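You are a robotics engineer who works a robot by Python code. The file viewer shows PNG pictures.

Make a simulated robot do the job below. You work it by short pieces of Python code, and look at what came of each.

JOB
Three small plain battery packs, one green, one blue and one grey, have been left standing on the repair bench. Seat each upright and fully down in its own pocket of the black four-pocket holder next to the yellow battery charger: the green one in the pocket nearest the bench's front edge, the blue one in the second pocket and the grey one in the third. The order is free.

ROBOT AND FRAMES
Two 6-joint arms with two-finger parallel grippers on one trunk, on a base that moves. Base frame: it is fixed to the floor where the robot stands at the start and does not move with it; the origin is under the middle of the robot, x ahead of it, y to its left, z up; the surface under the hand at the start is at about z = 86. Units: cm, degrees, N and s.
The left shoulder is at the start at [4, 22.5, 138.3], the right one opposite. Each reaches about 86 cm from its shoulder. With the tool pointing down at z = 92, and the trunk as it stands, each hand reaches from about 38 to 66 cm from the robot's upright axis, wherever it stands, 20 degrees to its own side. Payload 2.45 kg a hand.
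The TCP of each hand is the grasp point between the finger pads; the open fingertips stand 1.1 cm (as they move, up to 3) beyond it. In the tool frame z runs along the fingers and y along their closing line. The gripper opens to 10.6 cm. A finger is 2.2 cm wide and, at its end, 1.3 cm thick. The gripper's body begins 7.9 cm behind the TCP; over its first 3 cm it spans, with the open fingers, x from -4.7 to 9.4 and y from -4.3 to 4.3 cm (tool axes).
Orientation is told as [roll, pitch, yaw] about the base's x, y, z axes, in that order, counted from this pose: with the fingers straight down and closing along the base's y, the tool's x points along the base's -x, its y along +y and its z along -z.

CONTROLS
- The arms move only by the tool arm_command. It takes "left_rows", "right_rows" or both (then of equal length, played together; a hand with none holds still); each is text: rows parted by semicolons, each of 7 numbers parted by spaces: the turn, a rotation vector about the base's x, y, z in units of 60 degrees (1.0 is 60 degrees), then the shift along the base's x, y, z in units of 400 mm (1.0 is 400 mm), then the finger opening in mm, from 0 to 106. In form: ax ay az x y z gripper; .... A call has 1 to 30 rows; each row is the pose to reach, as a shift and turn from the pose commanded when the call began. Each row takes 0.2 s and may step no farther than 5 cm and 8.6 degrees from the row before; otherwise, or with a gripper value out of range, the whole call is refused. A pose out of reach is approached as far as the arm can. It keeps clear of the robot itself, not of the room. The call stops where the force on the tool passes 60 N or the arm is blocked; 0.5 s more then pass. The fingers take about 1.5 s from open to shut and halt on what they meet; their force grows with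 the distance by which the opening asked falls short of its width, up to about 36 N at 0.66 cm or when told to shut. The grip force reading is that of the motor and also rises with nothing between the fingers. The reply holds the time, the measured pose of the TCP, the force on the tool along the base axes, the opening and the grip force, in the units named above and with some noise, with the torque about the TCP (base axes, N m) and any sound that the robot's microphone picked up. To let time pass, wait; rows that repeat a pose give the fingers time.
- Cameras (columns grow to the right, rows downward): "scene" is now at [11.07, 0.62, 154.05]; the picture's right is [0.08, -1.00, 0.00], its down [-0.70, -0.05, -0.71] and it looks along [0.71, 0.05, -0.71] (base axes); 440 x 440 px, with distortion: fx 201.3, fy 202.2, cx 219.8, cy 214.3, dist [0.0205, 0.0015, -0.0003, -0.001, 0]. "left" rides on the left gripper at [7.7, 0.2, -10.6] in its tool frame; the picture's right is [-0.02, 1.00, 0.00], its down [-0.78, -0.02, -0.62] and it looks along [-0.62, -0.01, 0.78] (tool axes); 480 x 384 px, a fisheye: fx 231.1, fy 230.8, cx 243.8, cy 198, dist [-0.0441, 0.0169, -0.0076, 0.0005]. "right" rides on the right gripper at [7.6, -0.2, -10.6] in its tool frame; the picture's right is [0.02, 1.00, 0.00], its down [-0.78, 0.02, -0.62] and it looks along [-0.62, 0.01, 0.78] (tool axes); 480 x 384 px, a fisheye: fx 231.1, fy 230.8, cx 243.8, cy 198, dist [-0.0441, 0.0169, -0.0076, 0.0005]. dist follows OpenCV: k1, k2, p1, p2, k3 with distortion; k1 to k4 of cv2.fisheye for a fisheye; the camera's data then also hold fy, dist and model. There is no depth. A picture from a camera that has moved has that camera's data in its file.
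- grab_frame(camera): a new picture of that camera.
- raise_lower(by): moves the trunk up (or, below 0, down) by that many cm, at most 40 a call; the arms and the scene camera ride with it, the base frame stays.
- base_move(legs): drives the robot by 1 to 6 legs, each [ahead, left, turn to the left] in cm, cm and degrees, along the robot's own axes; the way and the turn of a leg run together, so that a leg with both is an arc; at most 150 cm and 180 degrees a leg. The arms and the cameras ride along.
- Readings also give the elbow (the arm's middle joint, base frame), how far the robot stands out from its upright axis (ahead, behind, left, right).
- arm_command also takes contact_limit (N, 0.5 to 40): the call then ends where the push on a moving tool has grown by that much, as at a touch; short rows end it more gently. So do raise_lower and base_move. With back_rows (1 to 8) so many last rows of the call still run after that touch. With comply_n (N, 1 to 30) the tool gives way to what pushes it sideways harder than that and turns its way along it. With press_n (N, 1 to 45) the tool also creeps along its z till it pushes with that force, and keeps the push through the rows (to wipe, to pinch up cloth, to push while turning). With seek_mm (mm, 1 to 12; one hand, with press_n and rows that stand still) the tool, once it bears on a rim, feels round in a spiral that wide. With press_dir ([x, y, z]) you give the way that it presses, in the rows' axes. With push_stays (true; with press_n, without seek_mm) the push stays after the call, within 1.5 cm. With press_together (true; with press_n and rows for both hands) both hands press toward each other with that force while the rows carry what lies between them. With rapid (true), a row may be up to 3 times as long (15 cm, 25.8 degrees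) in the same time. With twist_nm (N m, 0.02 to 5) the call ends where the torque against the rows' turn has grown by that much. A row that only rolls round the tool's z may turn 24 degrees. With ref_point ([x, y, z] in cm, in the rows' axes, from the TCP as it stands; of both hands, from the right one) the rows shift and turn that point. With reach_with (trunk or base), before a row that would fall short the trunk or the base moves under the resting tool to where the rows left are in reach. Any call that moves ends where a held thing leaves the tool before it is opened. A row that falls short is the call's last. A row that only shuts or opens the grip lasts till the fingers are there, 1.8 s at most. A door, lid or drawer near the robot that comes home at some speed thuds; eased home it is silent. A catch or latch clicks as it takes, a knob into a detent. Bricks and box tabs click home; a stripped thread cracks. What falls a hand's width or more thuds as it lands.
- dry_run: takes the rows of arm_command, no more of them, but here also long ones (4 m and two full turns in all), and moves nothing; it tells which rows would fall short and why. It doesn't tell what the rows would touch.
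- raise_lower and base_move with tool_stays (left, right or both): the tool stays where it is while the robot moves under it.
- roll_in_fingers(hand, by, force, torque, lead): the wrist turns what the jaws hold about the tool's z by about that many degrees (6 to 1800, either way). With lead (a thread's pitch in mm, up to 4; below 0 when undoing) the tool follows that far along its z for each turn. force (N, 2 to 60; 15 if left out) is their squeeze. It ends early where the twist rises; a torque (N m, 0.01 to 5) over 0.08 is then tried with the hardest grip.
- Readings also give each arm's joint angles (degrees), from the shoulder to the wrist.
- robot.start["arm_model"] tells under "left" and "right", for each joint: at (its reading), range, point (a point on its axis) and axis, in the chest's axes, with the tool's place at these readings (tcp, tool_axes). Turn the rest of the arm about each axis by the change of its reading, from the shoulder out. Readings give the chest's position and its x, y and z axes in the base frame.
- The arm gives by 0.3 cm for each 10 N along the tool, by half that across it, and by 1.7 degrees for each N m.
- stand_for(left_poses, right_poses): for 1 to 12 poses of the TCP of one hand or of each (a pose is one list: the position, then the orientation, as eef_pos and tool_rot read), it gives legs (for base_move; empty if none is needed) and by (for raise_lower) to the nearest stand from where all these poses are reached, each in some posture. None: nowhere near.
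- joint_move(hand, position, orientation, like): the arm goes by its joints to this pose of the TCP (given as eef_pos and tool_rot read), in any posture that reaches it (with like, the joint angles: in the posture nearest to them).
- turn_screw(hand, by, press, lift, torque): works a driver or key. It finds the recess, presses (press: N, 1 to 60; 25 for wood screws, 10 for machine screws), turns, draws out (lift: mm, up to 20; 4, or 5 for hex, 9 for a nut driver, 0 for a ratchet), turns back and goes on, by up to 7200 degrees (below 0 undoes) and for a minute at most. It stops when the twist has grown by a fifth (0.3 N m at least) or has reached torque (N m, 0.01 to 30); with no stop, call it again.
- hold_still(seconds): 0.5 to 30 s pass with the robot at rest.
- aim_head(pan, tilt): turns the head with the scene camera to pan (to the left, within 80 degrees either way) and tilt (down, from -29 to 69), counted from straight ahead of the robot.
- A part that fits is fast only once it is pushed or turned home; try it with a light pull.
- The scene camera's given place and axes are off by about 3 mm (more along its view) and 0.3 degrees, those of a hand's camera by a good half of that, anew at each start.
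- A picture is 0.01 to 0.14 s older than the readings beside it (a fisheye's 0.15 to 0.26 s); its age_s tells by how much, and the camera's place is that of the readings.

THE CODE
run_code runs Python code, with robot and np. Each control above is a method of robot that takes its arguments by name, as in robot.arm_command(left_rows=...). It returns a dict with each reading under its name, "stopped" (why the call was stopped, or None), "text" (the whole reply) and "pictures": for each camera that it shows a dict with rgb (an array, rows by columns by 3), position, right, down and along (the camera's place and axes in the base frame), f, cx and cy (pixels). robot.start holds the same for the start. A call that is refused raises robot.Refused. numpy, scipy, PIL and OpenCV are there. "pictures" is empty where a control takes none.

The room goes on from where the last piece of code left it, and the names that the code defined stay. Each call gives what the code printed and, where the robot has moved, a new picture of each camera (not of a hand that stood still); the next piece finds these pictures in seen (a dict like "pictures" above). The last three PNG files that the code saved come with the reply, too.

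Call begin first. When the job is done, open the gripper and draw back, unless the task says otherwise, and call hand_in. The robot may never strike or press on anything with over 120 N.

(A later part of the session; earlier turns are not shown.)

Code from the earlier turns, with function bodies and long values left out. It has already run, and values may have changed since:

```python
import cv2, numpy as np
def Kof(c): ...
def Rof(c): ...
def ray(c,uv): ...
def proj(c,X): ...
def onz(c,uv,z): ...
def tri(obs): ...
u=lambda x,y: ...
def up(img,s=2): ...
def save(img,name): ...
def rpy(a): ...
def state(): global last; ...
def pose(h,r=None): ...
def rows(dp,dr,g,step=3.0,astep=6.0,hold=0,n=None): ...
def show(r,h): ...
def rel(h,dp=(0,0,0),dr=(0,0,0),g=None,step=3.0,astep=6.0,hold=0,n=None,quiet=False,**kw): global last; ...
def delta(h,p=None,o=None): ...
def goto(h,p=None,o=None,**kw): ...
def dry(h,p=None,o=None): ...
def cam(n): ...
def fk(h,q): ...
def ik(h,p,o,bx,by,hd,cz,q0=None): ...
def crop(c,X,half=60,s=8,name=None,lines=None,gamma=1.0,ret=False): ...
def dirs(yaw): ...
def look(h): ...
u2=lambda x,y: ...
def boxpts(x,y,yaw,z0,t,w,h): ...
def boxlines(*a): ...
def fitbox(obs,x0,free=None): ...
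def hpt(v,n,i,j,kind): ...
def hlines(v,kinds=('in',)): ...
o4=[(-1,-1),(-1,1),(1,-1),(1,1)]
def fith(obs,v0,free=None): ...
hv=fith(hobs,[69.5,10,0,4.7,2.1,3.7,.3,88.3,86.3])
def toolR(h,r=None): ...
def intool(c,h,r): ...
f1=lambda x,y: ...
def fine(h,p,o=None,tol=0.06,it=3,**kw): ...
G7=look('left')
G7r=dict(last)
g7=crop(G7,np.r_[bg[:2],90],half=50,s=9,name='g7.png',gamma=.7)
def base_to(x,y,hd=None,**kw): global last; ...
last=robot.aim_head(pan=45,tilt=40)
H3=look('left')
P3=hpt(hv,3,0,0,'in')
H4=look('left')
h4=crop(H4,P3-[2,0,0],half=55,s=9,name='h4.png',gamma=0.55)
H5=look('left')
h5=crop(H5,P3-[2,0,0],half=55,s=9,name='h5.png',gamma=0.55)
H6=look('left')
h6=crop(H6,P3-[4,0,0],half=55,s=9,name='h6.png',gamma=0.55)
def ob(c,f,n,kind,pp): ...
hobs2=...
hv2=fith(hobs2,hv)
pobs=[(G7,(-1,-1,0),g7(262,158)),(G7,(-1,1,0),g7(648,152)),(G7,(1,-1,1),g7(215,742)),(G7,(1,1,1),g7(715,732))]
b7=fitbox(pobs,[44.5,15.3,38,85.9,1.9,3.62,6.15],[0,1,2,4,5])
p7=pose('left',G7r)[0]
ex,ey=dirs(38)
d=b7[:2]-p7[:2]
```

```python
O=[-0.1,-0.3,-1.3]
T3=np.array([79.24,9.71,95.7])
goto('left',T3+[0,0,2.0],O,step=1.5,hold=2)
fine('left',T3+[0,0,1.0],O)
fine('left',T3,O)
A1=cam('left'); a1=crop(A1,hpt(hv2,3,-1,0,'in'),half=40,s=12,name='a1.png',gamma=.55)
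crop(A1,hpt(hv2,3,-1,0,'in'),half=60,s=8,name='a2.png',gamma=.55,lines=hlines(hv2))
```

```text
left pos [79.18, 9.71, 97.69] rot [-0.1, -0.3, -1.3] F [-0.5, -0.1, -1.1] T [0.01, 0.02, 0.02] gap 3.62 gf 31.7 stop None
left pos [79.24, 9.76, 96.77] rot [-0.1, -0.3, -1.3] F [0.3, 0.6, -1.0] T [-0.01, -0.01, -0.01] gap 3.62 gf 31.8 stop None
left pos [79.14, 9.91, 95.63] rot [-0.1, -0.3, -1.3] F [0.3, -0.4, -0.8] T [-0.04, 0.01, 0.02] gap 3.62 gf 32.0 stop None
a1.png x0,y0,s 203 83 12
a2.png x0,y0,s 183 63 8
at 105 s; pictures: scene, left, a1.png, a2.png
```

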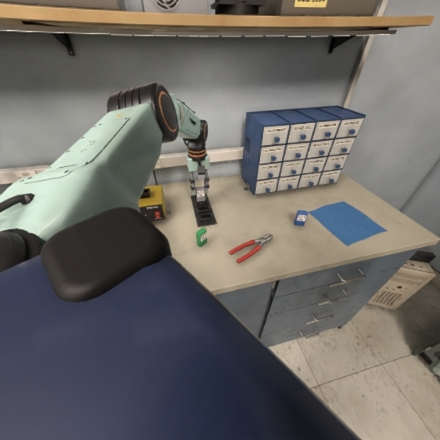

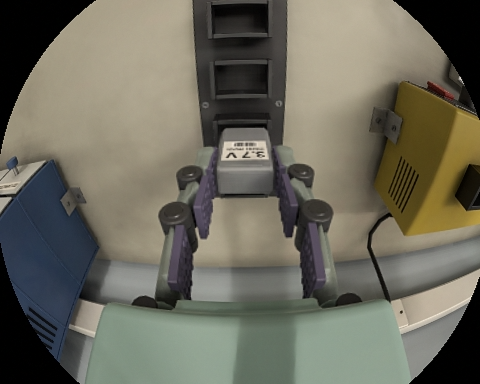

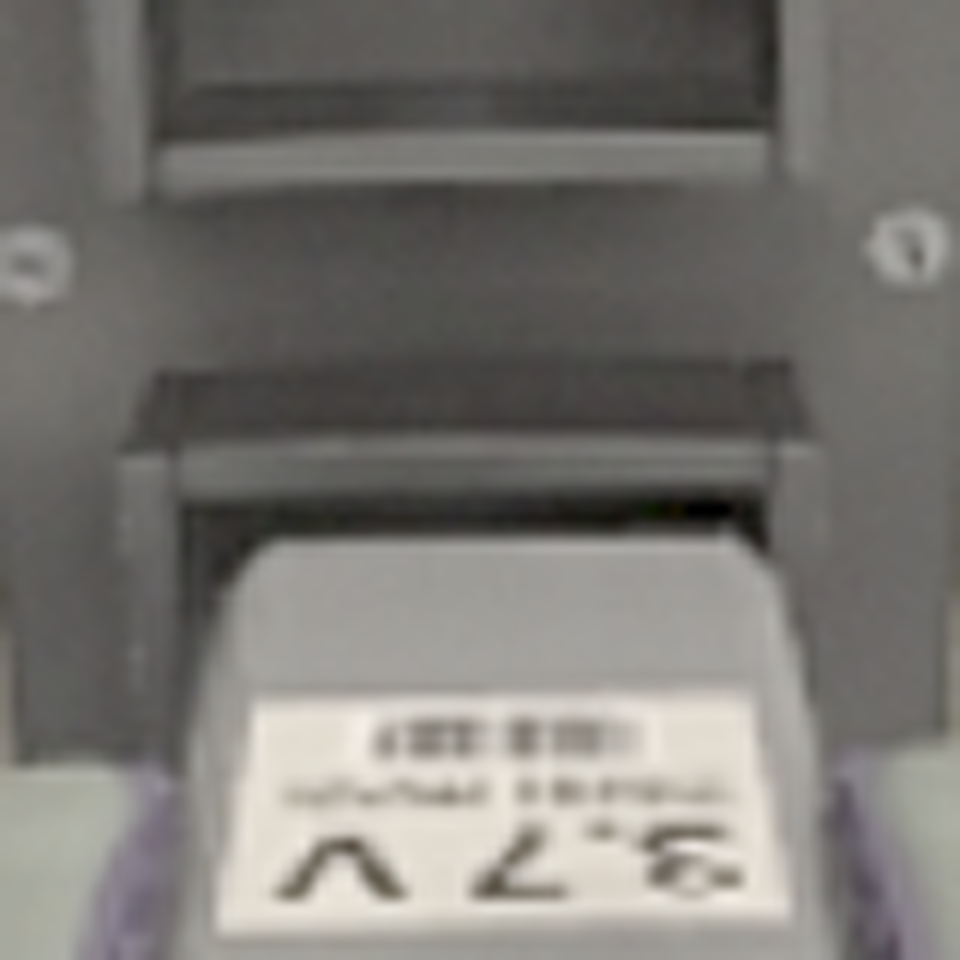

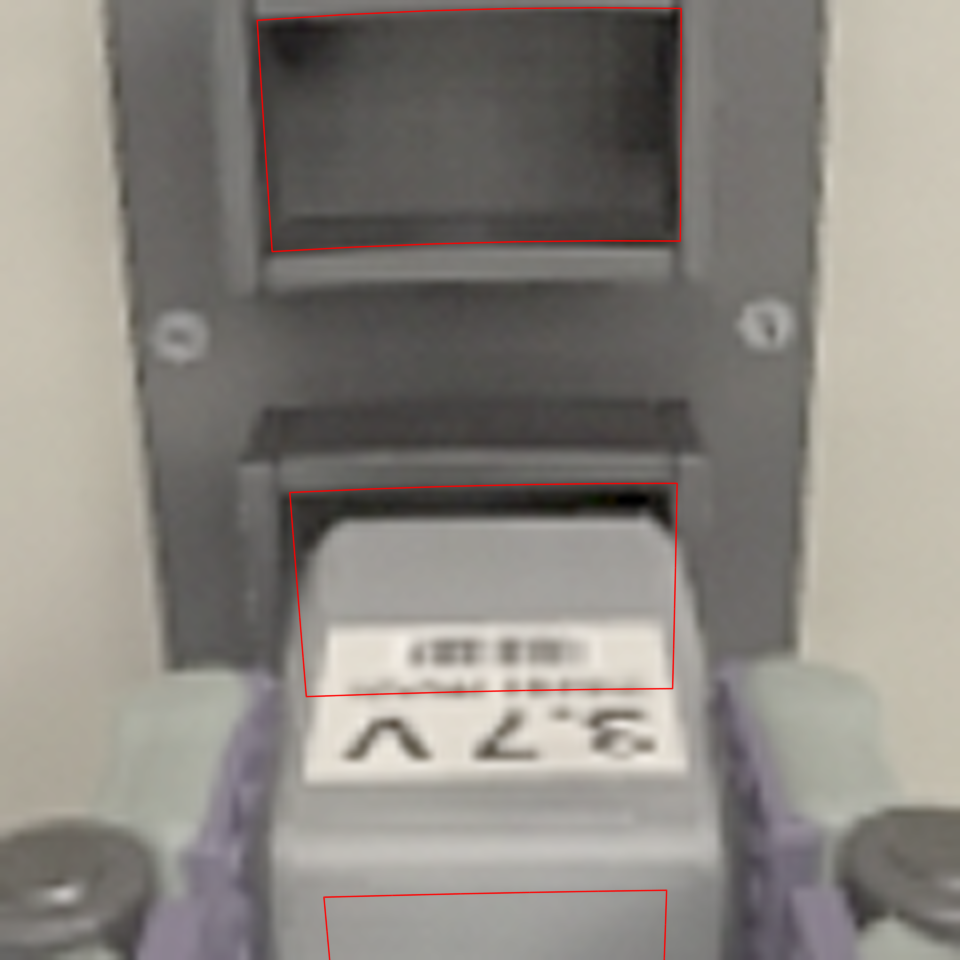

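```python
state(); show(last,'left')
rel('left',[0.08,-0.18,0],hold=2)
for i in range(3):
    state(); print(last['left_eef_pos'],last['left_tool_rot'],last['chest position'],last['left_joint angles'])
A1=cam('left'); a1=crop(A1,hpt(hv2,3,-1,0,'in'),half=40,s=12,name='a1.png',gamma=.55)
```

```text
left pos [79.14, 9.9, 95.63] rot [-0.1, -0.3, -1.3] F [-0.6, -0.3, -0.4] T [-0.02, 0.0, 0.0] gap 3.62 gf 32.0 stop None
left pos [79.18, 9.7, 95.58] rot [-0.1, -0.3, -1.3] F [0.2, -0.1, -0.9] T [0.0, 0.0, 0.02] gap 3.62 gf 31.9 stop None
[79.18, 9.69, 95.58] [-0.1, -0.3, -1.3] [0.73, 25.49, 123.24] [109.3, 40.5, 0.0, 41.8, -13.9, -63.5, 26.2]
[79.18, 9.68, 95.58] [-0.1, -0.3, -1.3] [0.73, 25.48, 123.24] [109.3, 40.5, 0.0, 41.8, -13.9, -63.5, 26.2]
[79.18, 9.68, 95.58] [-0.1, -0.3, -1.3] [0.73, 25.48, 123.24] [109.3, 40.5, 0.0, 41.8, -13.9, -63.5, 26.2]
a1.png x0,y0,s 205 83 12
at 108 s; pictures: scene, a1.png
```

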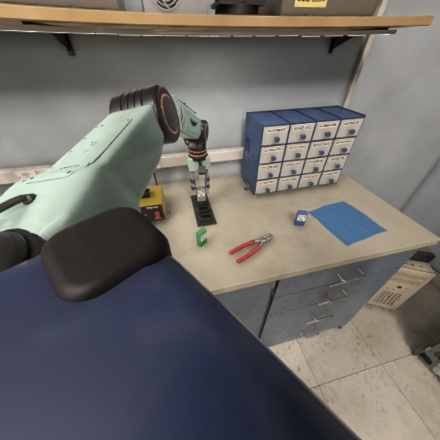

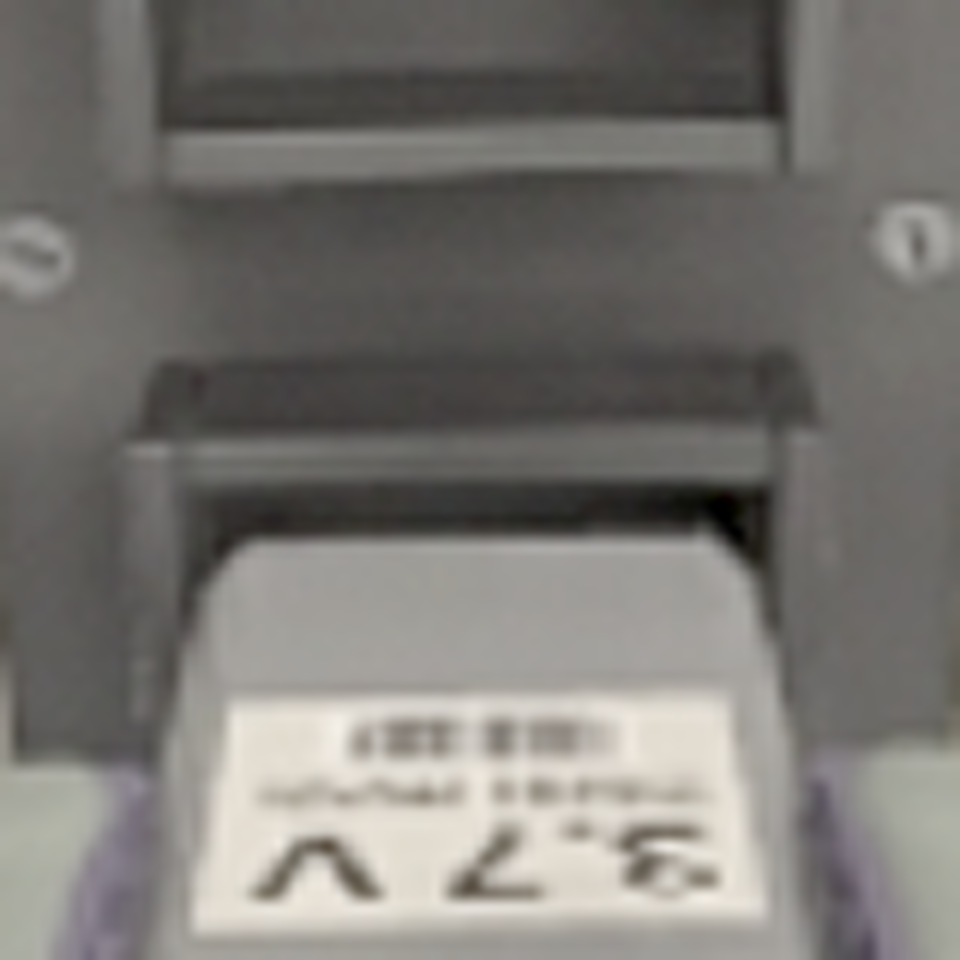

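```python
rel('left',[0.04,0,-1.2],step=0.15,contact_limit=4)
state(); print(last['left_eef_pos'],last['left_mean force'])
A2=cam('left'); a2=crop(A2,hpt(hv2,3,-1,0,'in'),half=40,s=12,name='a1.png',gamma=.55)
```

```text
left pos [79.41, 9.65, 94.42] rot [-0.1, -0.3, -1.3] F [0.6, -0.2, -0.4] T [-0.01, 0.02, -0.02] gap 3.62 gf 31.4 stop None
[79.42, 9.65, 94.41] [-0.11, 0.34, -0.54]
a1.png x0,y0,s 204 85 12
at 111 s; pictures: scene, left, a1.png
```

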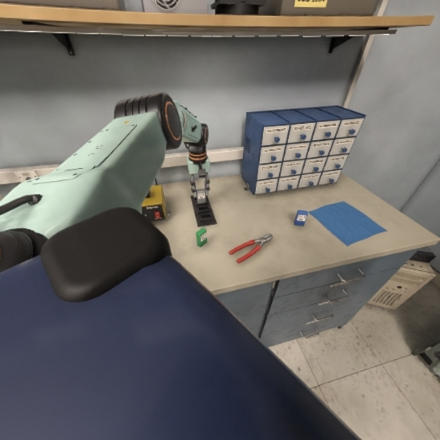

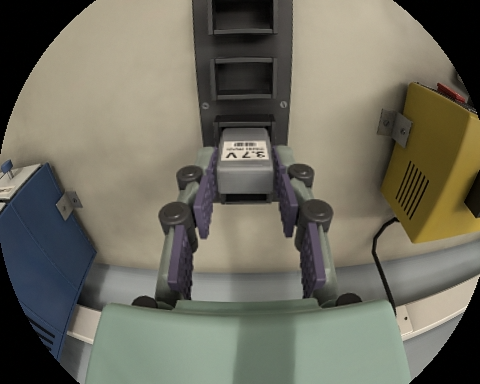

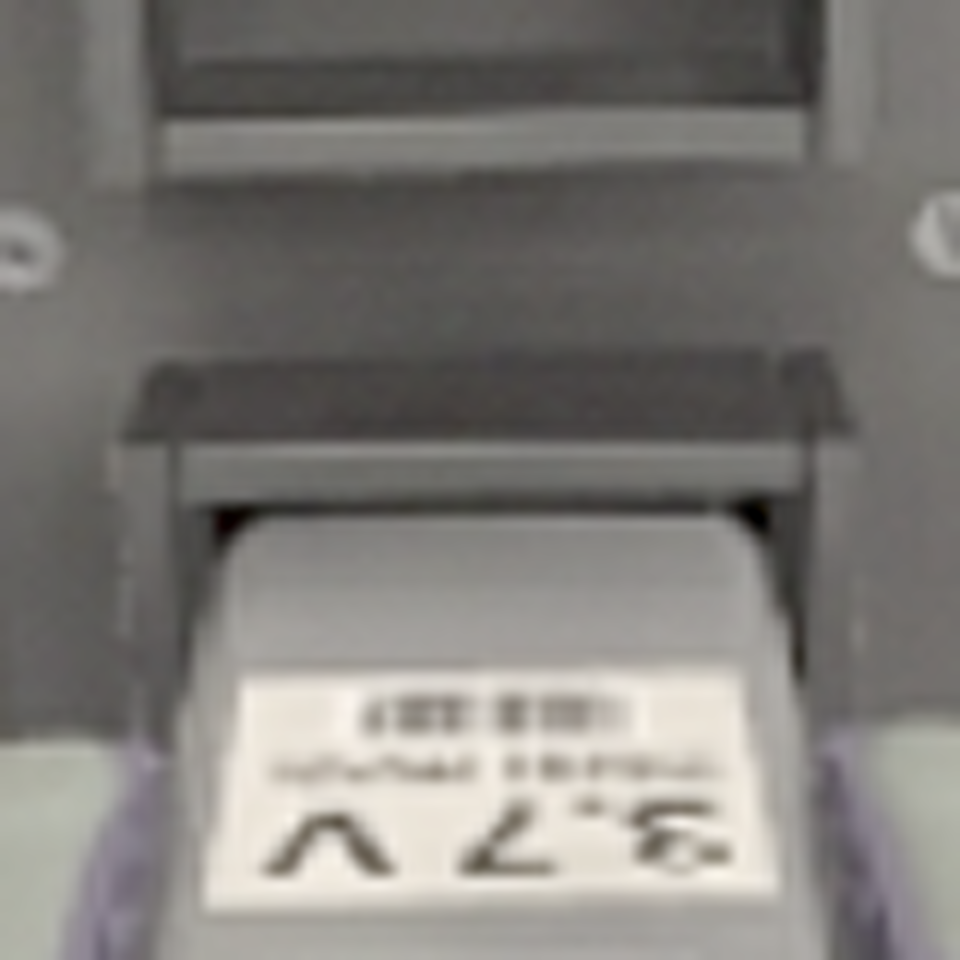

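```python
rel('left',[-0.1,0.03,-0.6],step=0.15,contact_limit=4)
rel('left',[0,0,-1.2],step=0.08,contact_limit=5)
print(last['text'])
state(); print(last['left_eef_pos'],last['left_mean force'])
A2=cam('left'); a2=crop(A2,hpt(hv2,3,-1,0,'in'),half=40,s=12,name='a1.png',gamma=.55)
```

```text
left pos [79.21, 9.59, 93.81] rot [-0.1, -0.3, -1.3] F [-0.3, 0.3, -0.4] T [-0.04, -0.05, 0.03] gap 3.62 gf 32.0 stop None
left pos [79.28, 9.58, 93.21] rot [-0.1, -0.3, -1.3] F [0.4, -0.2, 0.7] T [-0.01, -0.02, -0.02] gap 3.62 gf 32.2 stop stopped in row 14 (left hand): the force on the tool changed by as much as was asked; the commanded pose now lies on the row's line, as far along as the tool got
time: 115.8
left_eef_pos: [79.28, 9.58, 93.21]
left_tool_rot: [-0.1, -0.3, -1.3]
left_force: [0.4, -0.2, 0.7]
left_ft_torque: [-0.01, -0.02, -0.02]
left_finger_gap: 3.62
left_grip_force: 32.2
left_joint angles: [105.1, 39.9, 0.0, 39.7, -10.9, -62.1, 25.0]
left_elbow: [52.46, 21.98, 127.1]
right_eef_pos: [4.84, -19.29, 97.04]
right_tool_rot: [-0.4, 59.8, -75.3]
right_force: [-0.7, -0.2, 0.8]
right_ft_torque: [-0.01, -0.03, -0.01]
right_finger_gap: 10.6
right_grip_force: 0.1
right_joint angles: [106.7, 1.0, 0.0, 65.7, 11.8, -99.9, 9.5]
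right_elbow: [-1.45, -17.2, 129.48]
left joints allow a turn about the tool's z of: [190.0, -140.0]
trunk travel left (down, up): [-34.5, 16.0]
robot x, y, heading: [0.53, 25.4, -60.0]
stands out: [64.6, 33.6, 65.4, 39.0]
chest position: [0.74, 25.48, 123.24]
chest axes: [[0.4977, -0.8674, -0.0001], [0.8674, 0.4977, -0.0001], [0.0001, -0.0001, 1.0]]
head pan, tilt: [44.9, 40.0]
stopped in row 14 (left hand): the force on the tool changed by as much as was asked; the commanded pose now lies on the row's line, as far along as the tool got
[79.25, 9.61, 93.21] [0.07, 0.07, -0.17]
a1.png x0,y0,s 204 95 12
at 116 s; pictures: scene, left, a1.png
```

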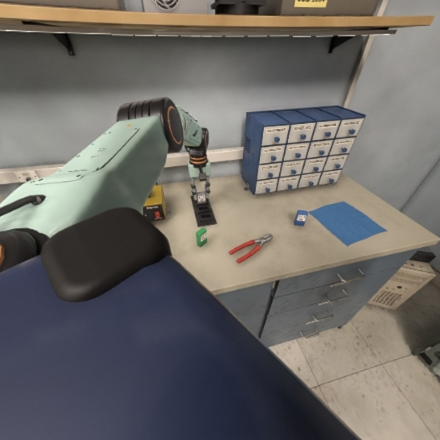

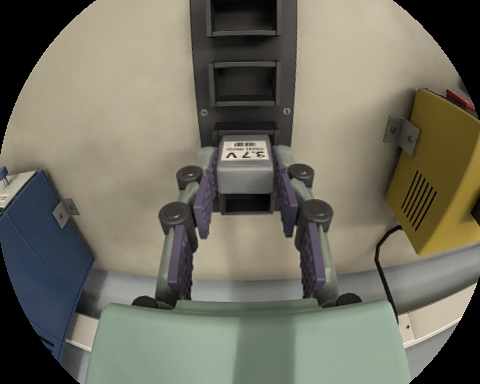

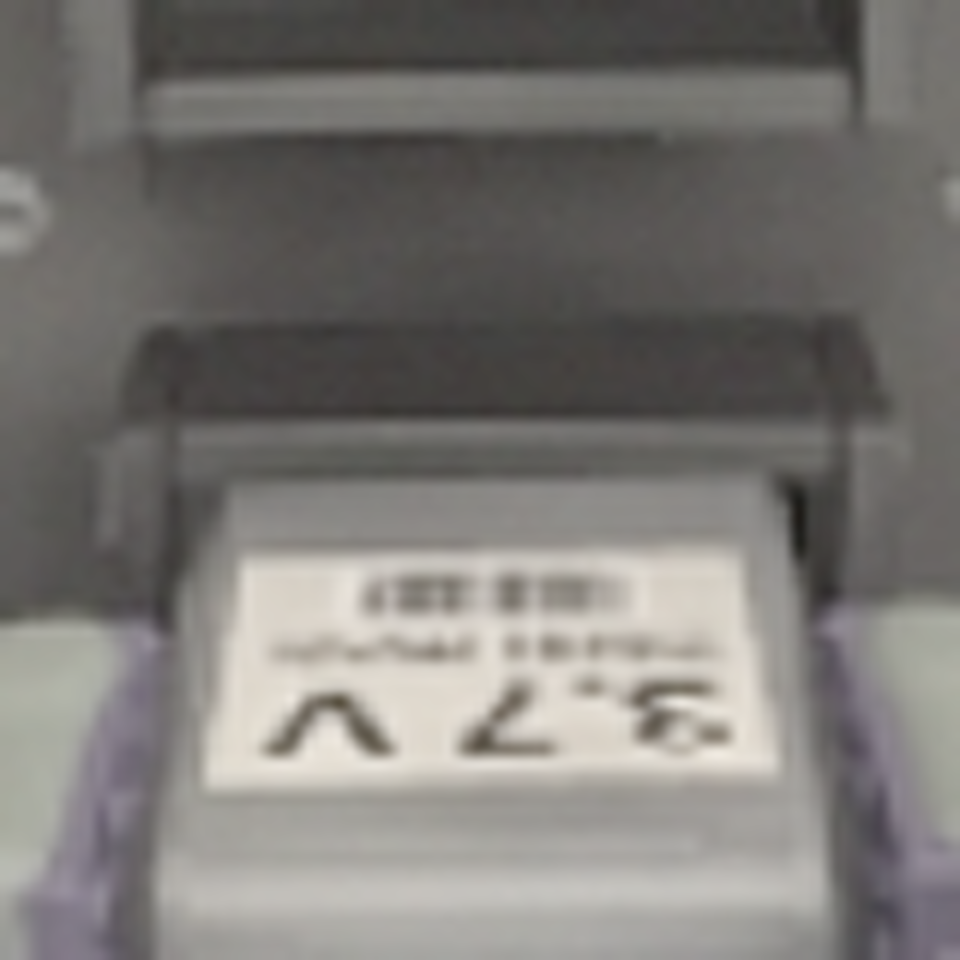

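```python
rel('left',hold=5,press_n=8); print([l for l in last['text'].split('\n') if 'press' in l or 'mean' in l or 'sound' in l])
state(); print(last['left_eef_pos'],last['left_mean force'])
```

```text
left pos [79.27, 9.61, 93.2] rot [-0.1, -0.3, -1.3] F [-1.7, 1.6, 6.9] T [0.06, 0.11, 0.02] gap 3.62 gf 31.7 stop None
['left_mean force: [-1.45, -0.16, 6.07]', 'right_mean force: [0.05, 0.13, 0.07]']
[79.28, 9.6, 93.2] [-1.86, 1.08, 7.17]
at 118 s; pictures: scene
```

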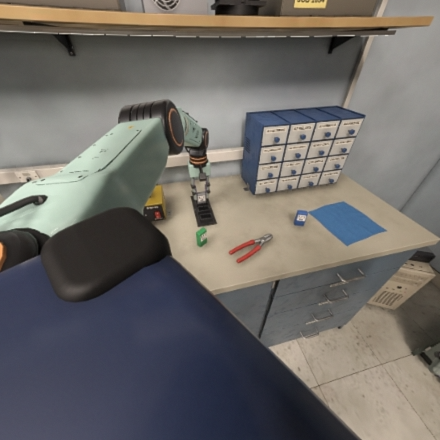

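```python
rel('left',[0,0,0.17],hold=2); state(); print(last['left_mean force'])
rel('left',g=42,hold=2)
rel('left',g=60,hold=1)
rel('left',[0,0,6],step=1.0,hold=1)
def look(h):
    global last
    last=robot.hold_still(seconds=0.9); return cam(h)
A3=look('left')
bs3=[*hpt(hv2,3,0,0,'in')[:2],-1.3,86.3,1.9,3.55,6.15]
crop(A3,hpt(hv2,3,-1,0,'in')+[0,0,2],half=50,s=9,name='a1.png',gamma=.6,lines=boxlines(*bs3))
```

```text
left pos [79.28, 9.61, 93.2] rot [-0.2, -0.3, -1.3] F [-0.3, -1.0, 5.2] T [-0.02, 0.02, 0.01] gap 3.62 gf 32.3 stop None
[-0.57, -1.1, 4.71]
left pos [79.37, 9.47, 93.15] rot [-0.1, -0.3, -1.3] F [-0.1, 0.4, 0.2] T [-0.02, -0.05, -0.01] gap 4.2 gf 0.0 stop None
left pos [79.39, 9.48, 93.14] rot [-0.1, -0.3, -1.3] F [0.2, -0.8, -0.1] T [0.02, 0.01, 0.0] gap 6.02 gf 0.1 stop None
left pos [79.23, 9.53, 98.81] rot [-0.1, -0.3, -1.3] F [-0.4, 0.2, -1.0] T [0.01, 0.0, 0.02] gap 6.02 gf 0.0 stop None
a1.png x0,y0,s 197 67 9
at 124 s; pictures: scene, left, a1.png
```

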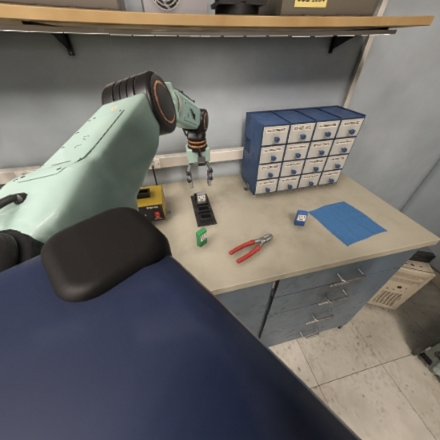

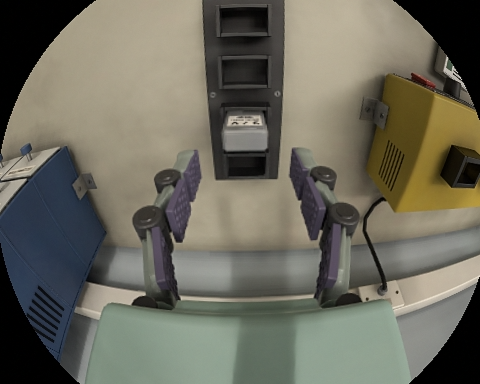

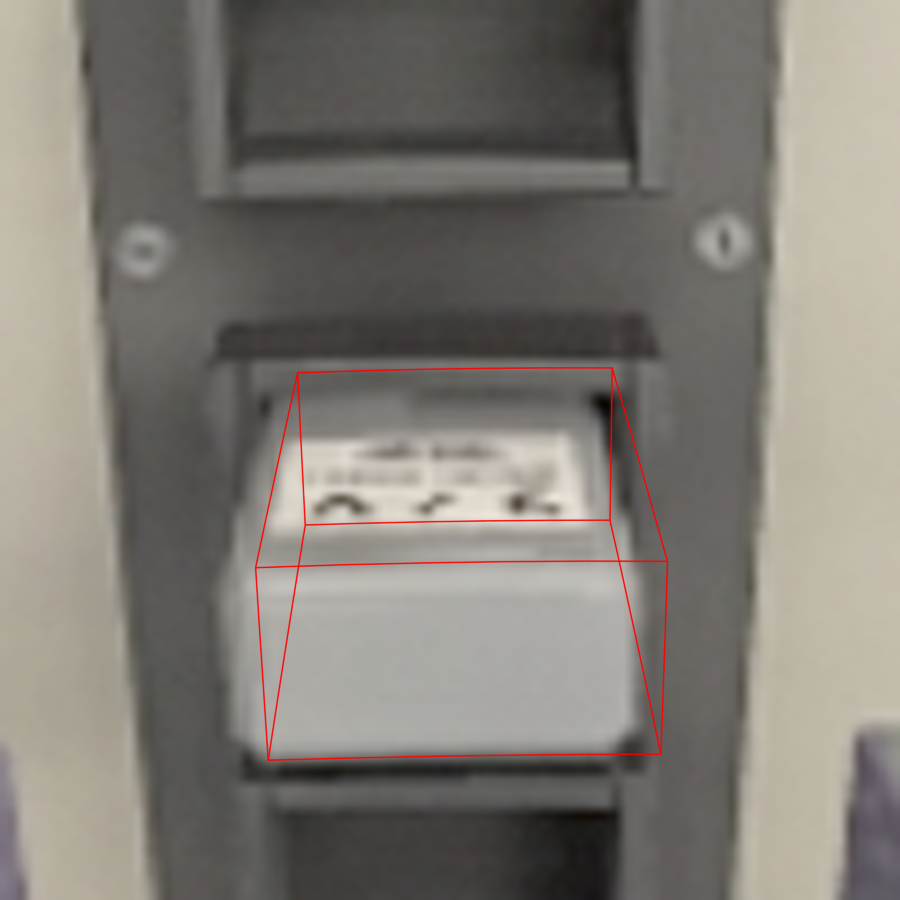

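```python
goto('left',[76,7,103],[0,0,-1.3],g=75)
goto('left',[60,-8,103],[0,0,-15])
base_to(0,15)
dry('left',[55,-23.5,98],[0,0,-20]); dry('left',[57.6,-24.3,92.8],[0,0,-20])
B1=look('left'); b1=crop(B1,[57.6,-24.3,89],half=45,s=10,name='b1.png',gamma=.7)
```

```text
left pos [76.22, 7.03, 102.91] rot [0.0, -0.1, -1.3] F [-0.5, 0.3, 0.3] T [0.01, 0.0, -0.03] gap 7.47 gf 0.0 stop None
left pos [59.96, -7.77, 103.2] rot [-0.3, -0.2, -14.8] F [-0.1, 0.4, -1.1] T [-0.02, -0.01, 0.01] gap 7.47 gf 0.0 stop None
base [-0.08, 15.14, -60.5] None [0.01, 14.99, 123.26] [64.7, 33.4, 39.2, 39.0]
every row is in reach
every row is in reach
b1.png x0,y0,s 143 70 10
at 131 s; pictures: scene, right, left, b1.png
```

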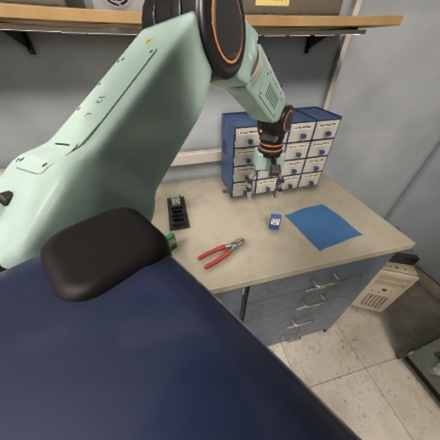

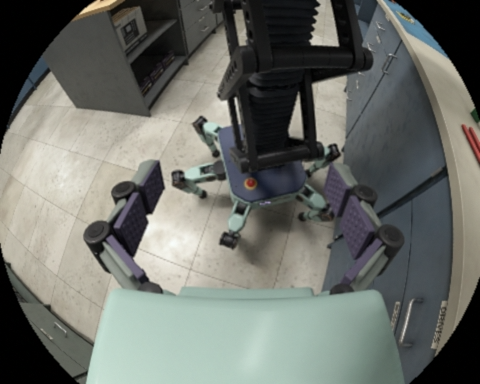

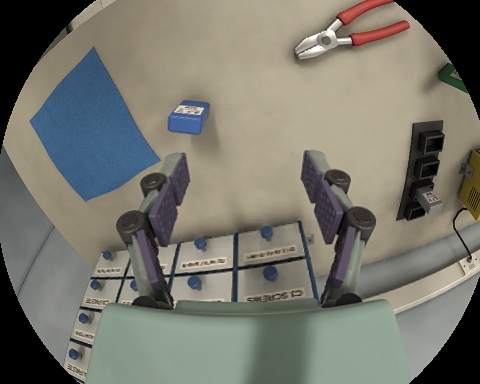

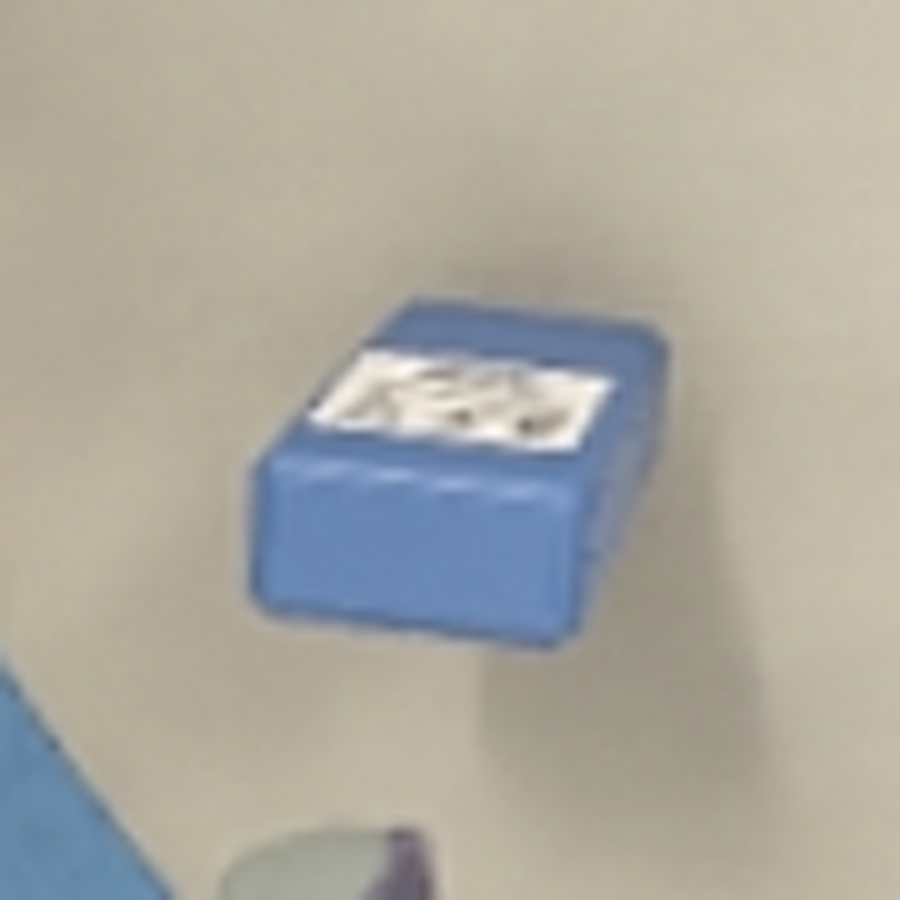

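```python
obsb=[(B1,(-1,-1,1),b1(250,455)),(B1,(-1,1,1),b1(582,487)),(B1,(1,1,1),b1(572,650)),(B1,(1,-1,1),b1(245,610)),(B1,(-1,-1,0),b1(405,293)),(B1,(-1,1,0),b1(672,325))]
bb=fitbox(obsb,[57.6,-24.3,-25,85.9,1.88,3.5,6.17],[0,1,2])
ex,ey=dirs(bb[2])
goto('left',np.r_[bb[:2],98.0],[0,0,bb[2]],hold=1)
B2=look('left'); show(last,'left'); b2=crop(B2,np.r_[bb[:2],90],half=45,s=10,name='b2.png',gamma=.7,lines=boxlines(*bb))
```

```text
fit [ 57.76 -24.09 -26.51  85.9    1.88   3.5    6.17] rms 0.4562748863476282
left pos [57.75, -24.09, 98.03] rot [-0.2, 0.0, -26.7] F [-0.2, 0.3, 0.3] T [-0.03, 0.0, -0.01] gap 7.47 gf 0.0 stop None
left pos [57.7, -24.28, 97.85] rot [-0.2, 0.0, -26.7] F [0.9, 0.4, 0.5] T [-0.01, 0.02, 0.02] gap 7.47 gf 0.1 stop None
b2.png x0,y0,s 199 87 10
at 134 s; pictures: scene, left, b2.png
```

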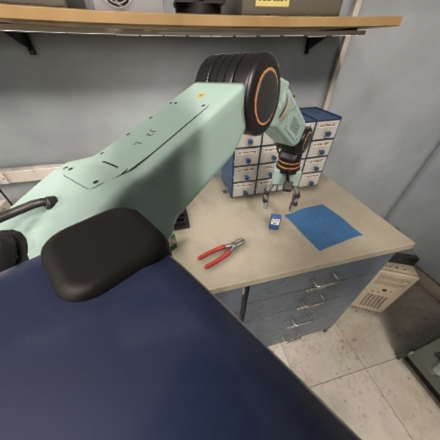

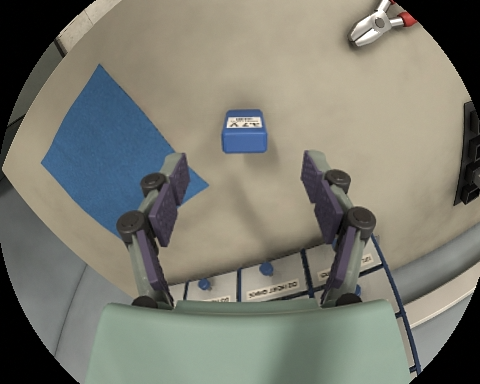

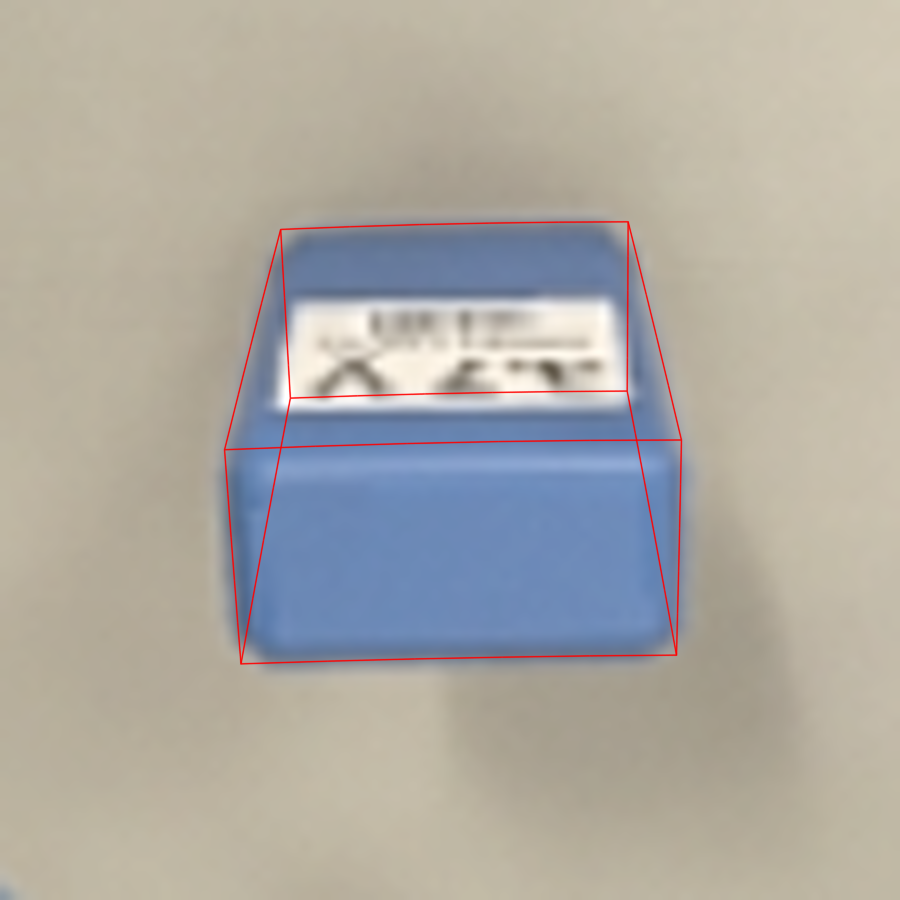

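```python
tg=np.r_[bb[:2],92.8]-ey*0.1
goto('left',tg,[0,0,bb[2]],g=62,step=1.0,contact_limit=5)
fine('left',tg,[0,0,bb[2]],tol=0.08)
B3=cam('left'); b3=crop(B3,np.r_[bb[:2],90],half=70,s=7,name='b3.png',lines=boxlines(*bb))
```

```text
left pos [57.82, -23.78, 93.01] rot [-0.1, 0.1, -26.2] F [0.0, -0.5, -0.8] T [0.0, 0.01, -0.02] gap 6.21 gf 0.1 stop None
left pos [57.72, -24.05, 92.92] rot [-0.2, 0.3, -26.2] F [0.1, 0.2, -0.3] T [-0.05, 0.01, 0.0] gap 6.21 gf 0.1 stop None
b3.png x0,y0,s 173 92 7
at 141 s; pictures: scene, left, b3.png
```

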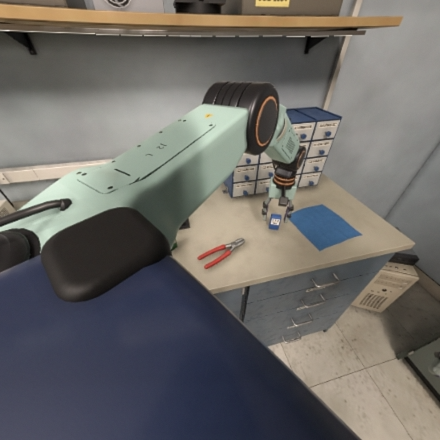

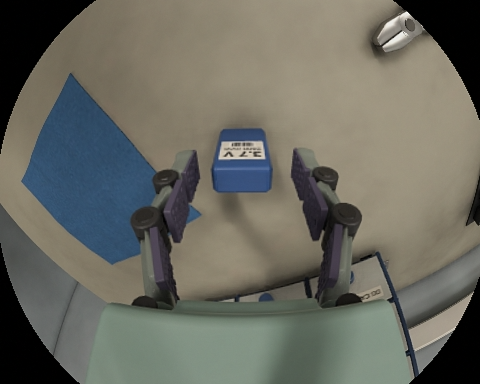

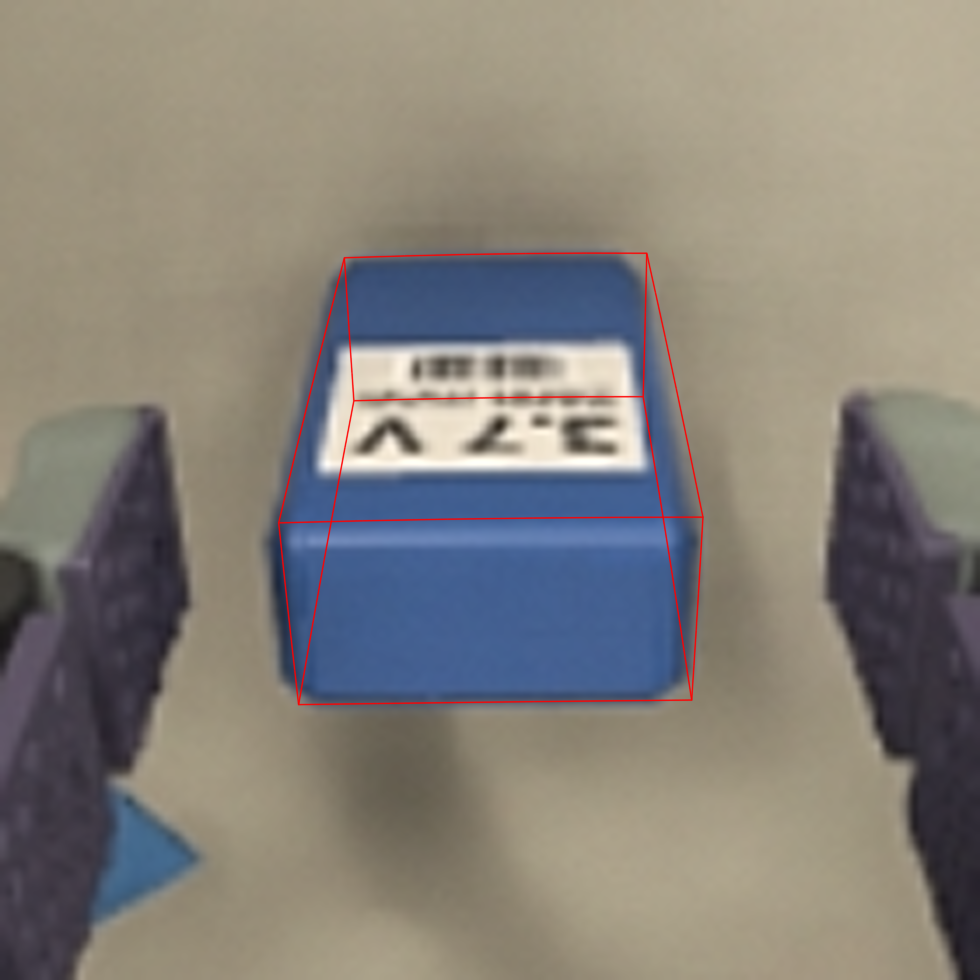

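```python
rel('left',-ey*0.16+[0,0,-0.1],[0,0,-0.6],g=46,hold=2)
B4=look('left'); show(last,'left'); crop(B4,np.r_[bb[:2],90],half=50,s=9,name='b4.png',gamma=.7)
rel('left',g=37,hold=1)
rel('left',g=29,hold=2)
B5=look('left'); B5r=dict(last); show(last,'left')
rel('left',[0,0,5],step=1.0)
B6=look('left'); B6r=dict(last); print(last['left_mean force'])
b5=crop(B5,np.r_[bb[:2],90],half=50,s=9,name='b5.png',gamma=.7)
b6=crop(B6,np.r_[bb[:2],95],half=50,s=9,name='b6.png',gamma=.7)
```

```text
left pos [57.76, -24.33, 92.72] rot [-0.2, 0.2, -26.8] F [-0.4, -0.5, 0.4] T [0.02, -0.02, 0.01] gap 4.57 gf 0.0 stop None
left pos [57.75, -24.3, 92.74] rot [-0.2, 0.2, -26.8] F [-0.3, 1.1, 0.0] T [0.0, 0.01, 0.0] gap 4.6 gf 0.1 stop None
b4.png x0,y0,s 195 112 9
left pos [57.75, -24.31, 92.74] rot [-0.2, 0.2, -26.8] F [0.2, 0.0, 0.4] T [0.03, -0.01, -0.01] gap 3.66 gf 0.1 stop None
left pos [57.76, -24.3, 92.75] rot [-0.2, 0.2, -26.8] F [-0.6, -0.1, 0.9] T [-0.04, -0.04, -0.02] gap 3.6 gf 33.4 stop None
left pos [57.76, -24.3, 92.75] rot [-0.2, 0.2, -26.8] F [-1.3, 0.4, 0.7] T [-0.01, 0.0, -0.04] gap 3.6 gf 32.9 stop None
left pos [57.66, -24.19, 97.79] rot [-0.2, 0.2, -26.8] F [-0.1, 0.0, -1.0] T [0.0, -0.01, 0.02] gap 3.6 gf 33.2 stop None
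[-0.19, 0.21, -0.52]
b5.png x0,y0,s 195 112 9
b6.png x0,y0,s 194 113 9
at 148 s; pictures: scene, left, b4.png, b5.png, b6.png
```

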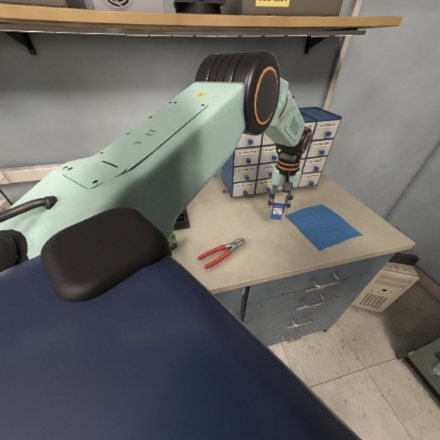

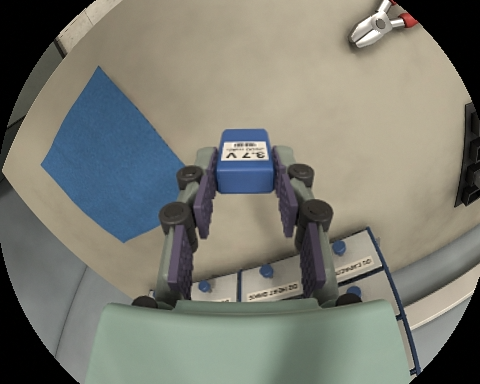

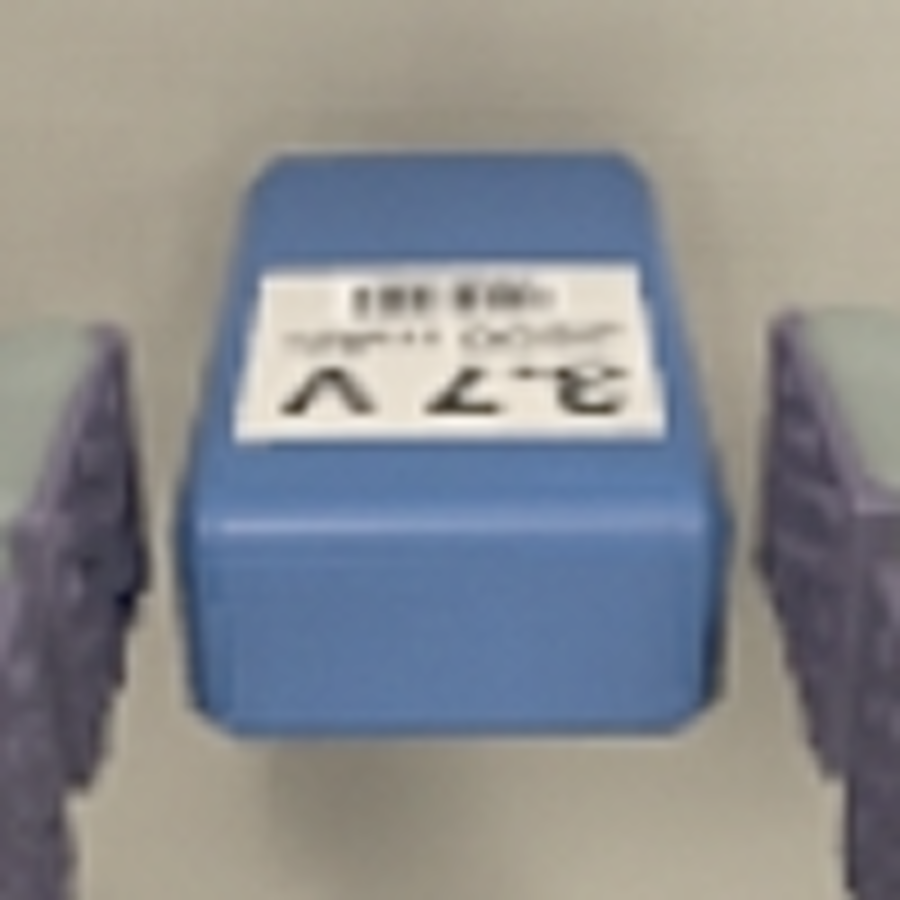

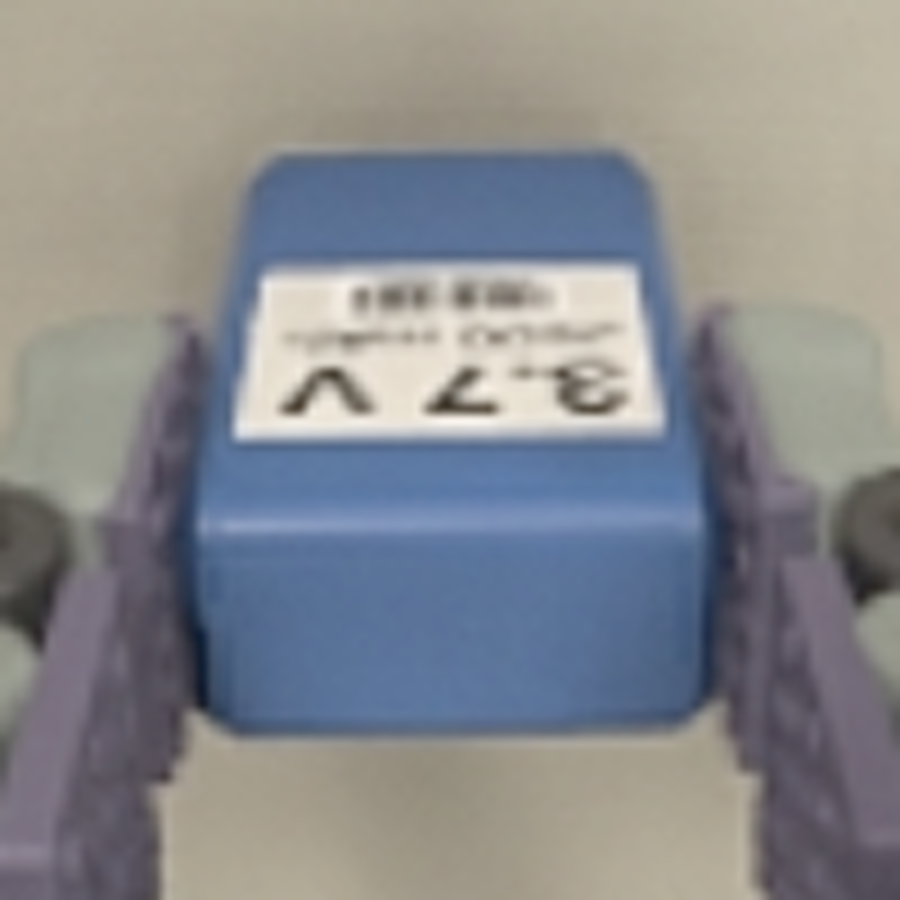

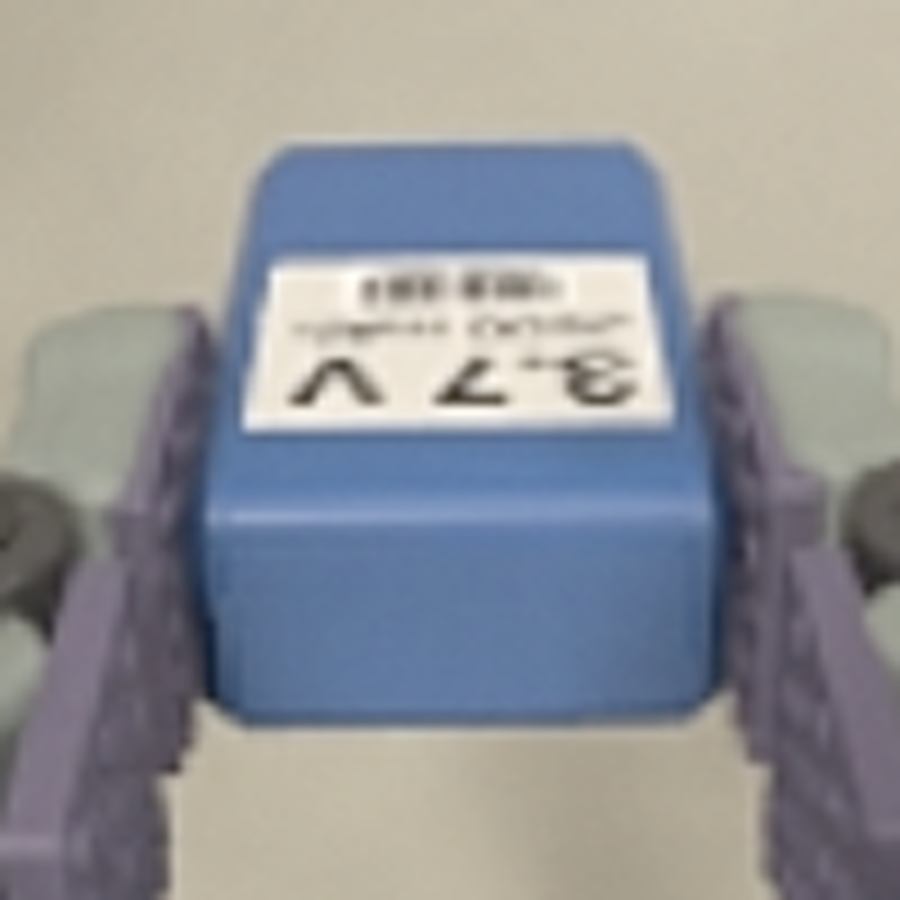

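```python
goto('left',[58,-18,103],[-0.2,0.2,-15])
base_to(0.5,25.5)
P2=hpt(hv2,2,0,0,'in'); print(P2)
O=[-0.2,0.2,-1.3]
goto('left',[P2[0],P2[1],104],O,hold=2)
H7=look('left'); show(last,'left'); h7=crop(H7,P2-[2,0,0],half=55,s=9,name='h7.png',gamma=0.55,lines=hlines(hv2))
```

```text
left pos [57.79, -18.37, 102.99] rot [0.2, 0.0, -15.4] F [-0.1, -0.3, -1.3] T [0.02, 0.02, 0.01] gap 3.6 gf 33.1 stop None
base [0.66, 25.28, -60.2] None [0.68, 25.41, 123.21] [64.6, 34.0, 39.0, 39.0]
[74.31  9.85 88.22]
left pos [74.21, 10.09, 103.8] rot [-0.3, 0.3, -1.1] F [0.4, 0.1, -0.5] T [0.05, 0.03, -0.01] gap 3.6 gf 32.9 stop None
left pos [74.39, 10.18, 103.81] rot [-0.4, 0.4, -1.3] F [0.3, -0.4, -1.3] T [0.0, 0.02, -0.03] gap 3.6 gf 32.5 stop None
h7.png x0,y0,s 185 39 9
at 155 s; pictures: scene, right, left, h7.png
```

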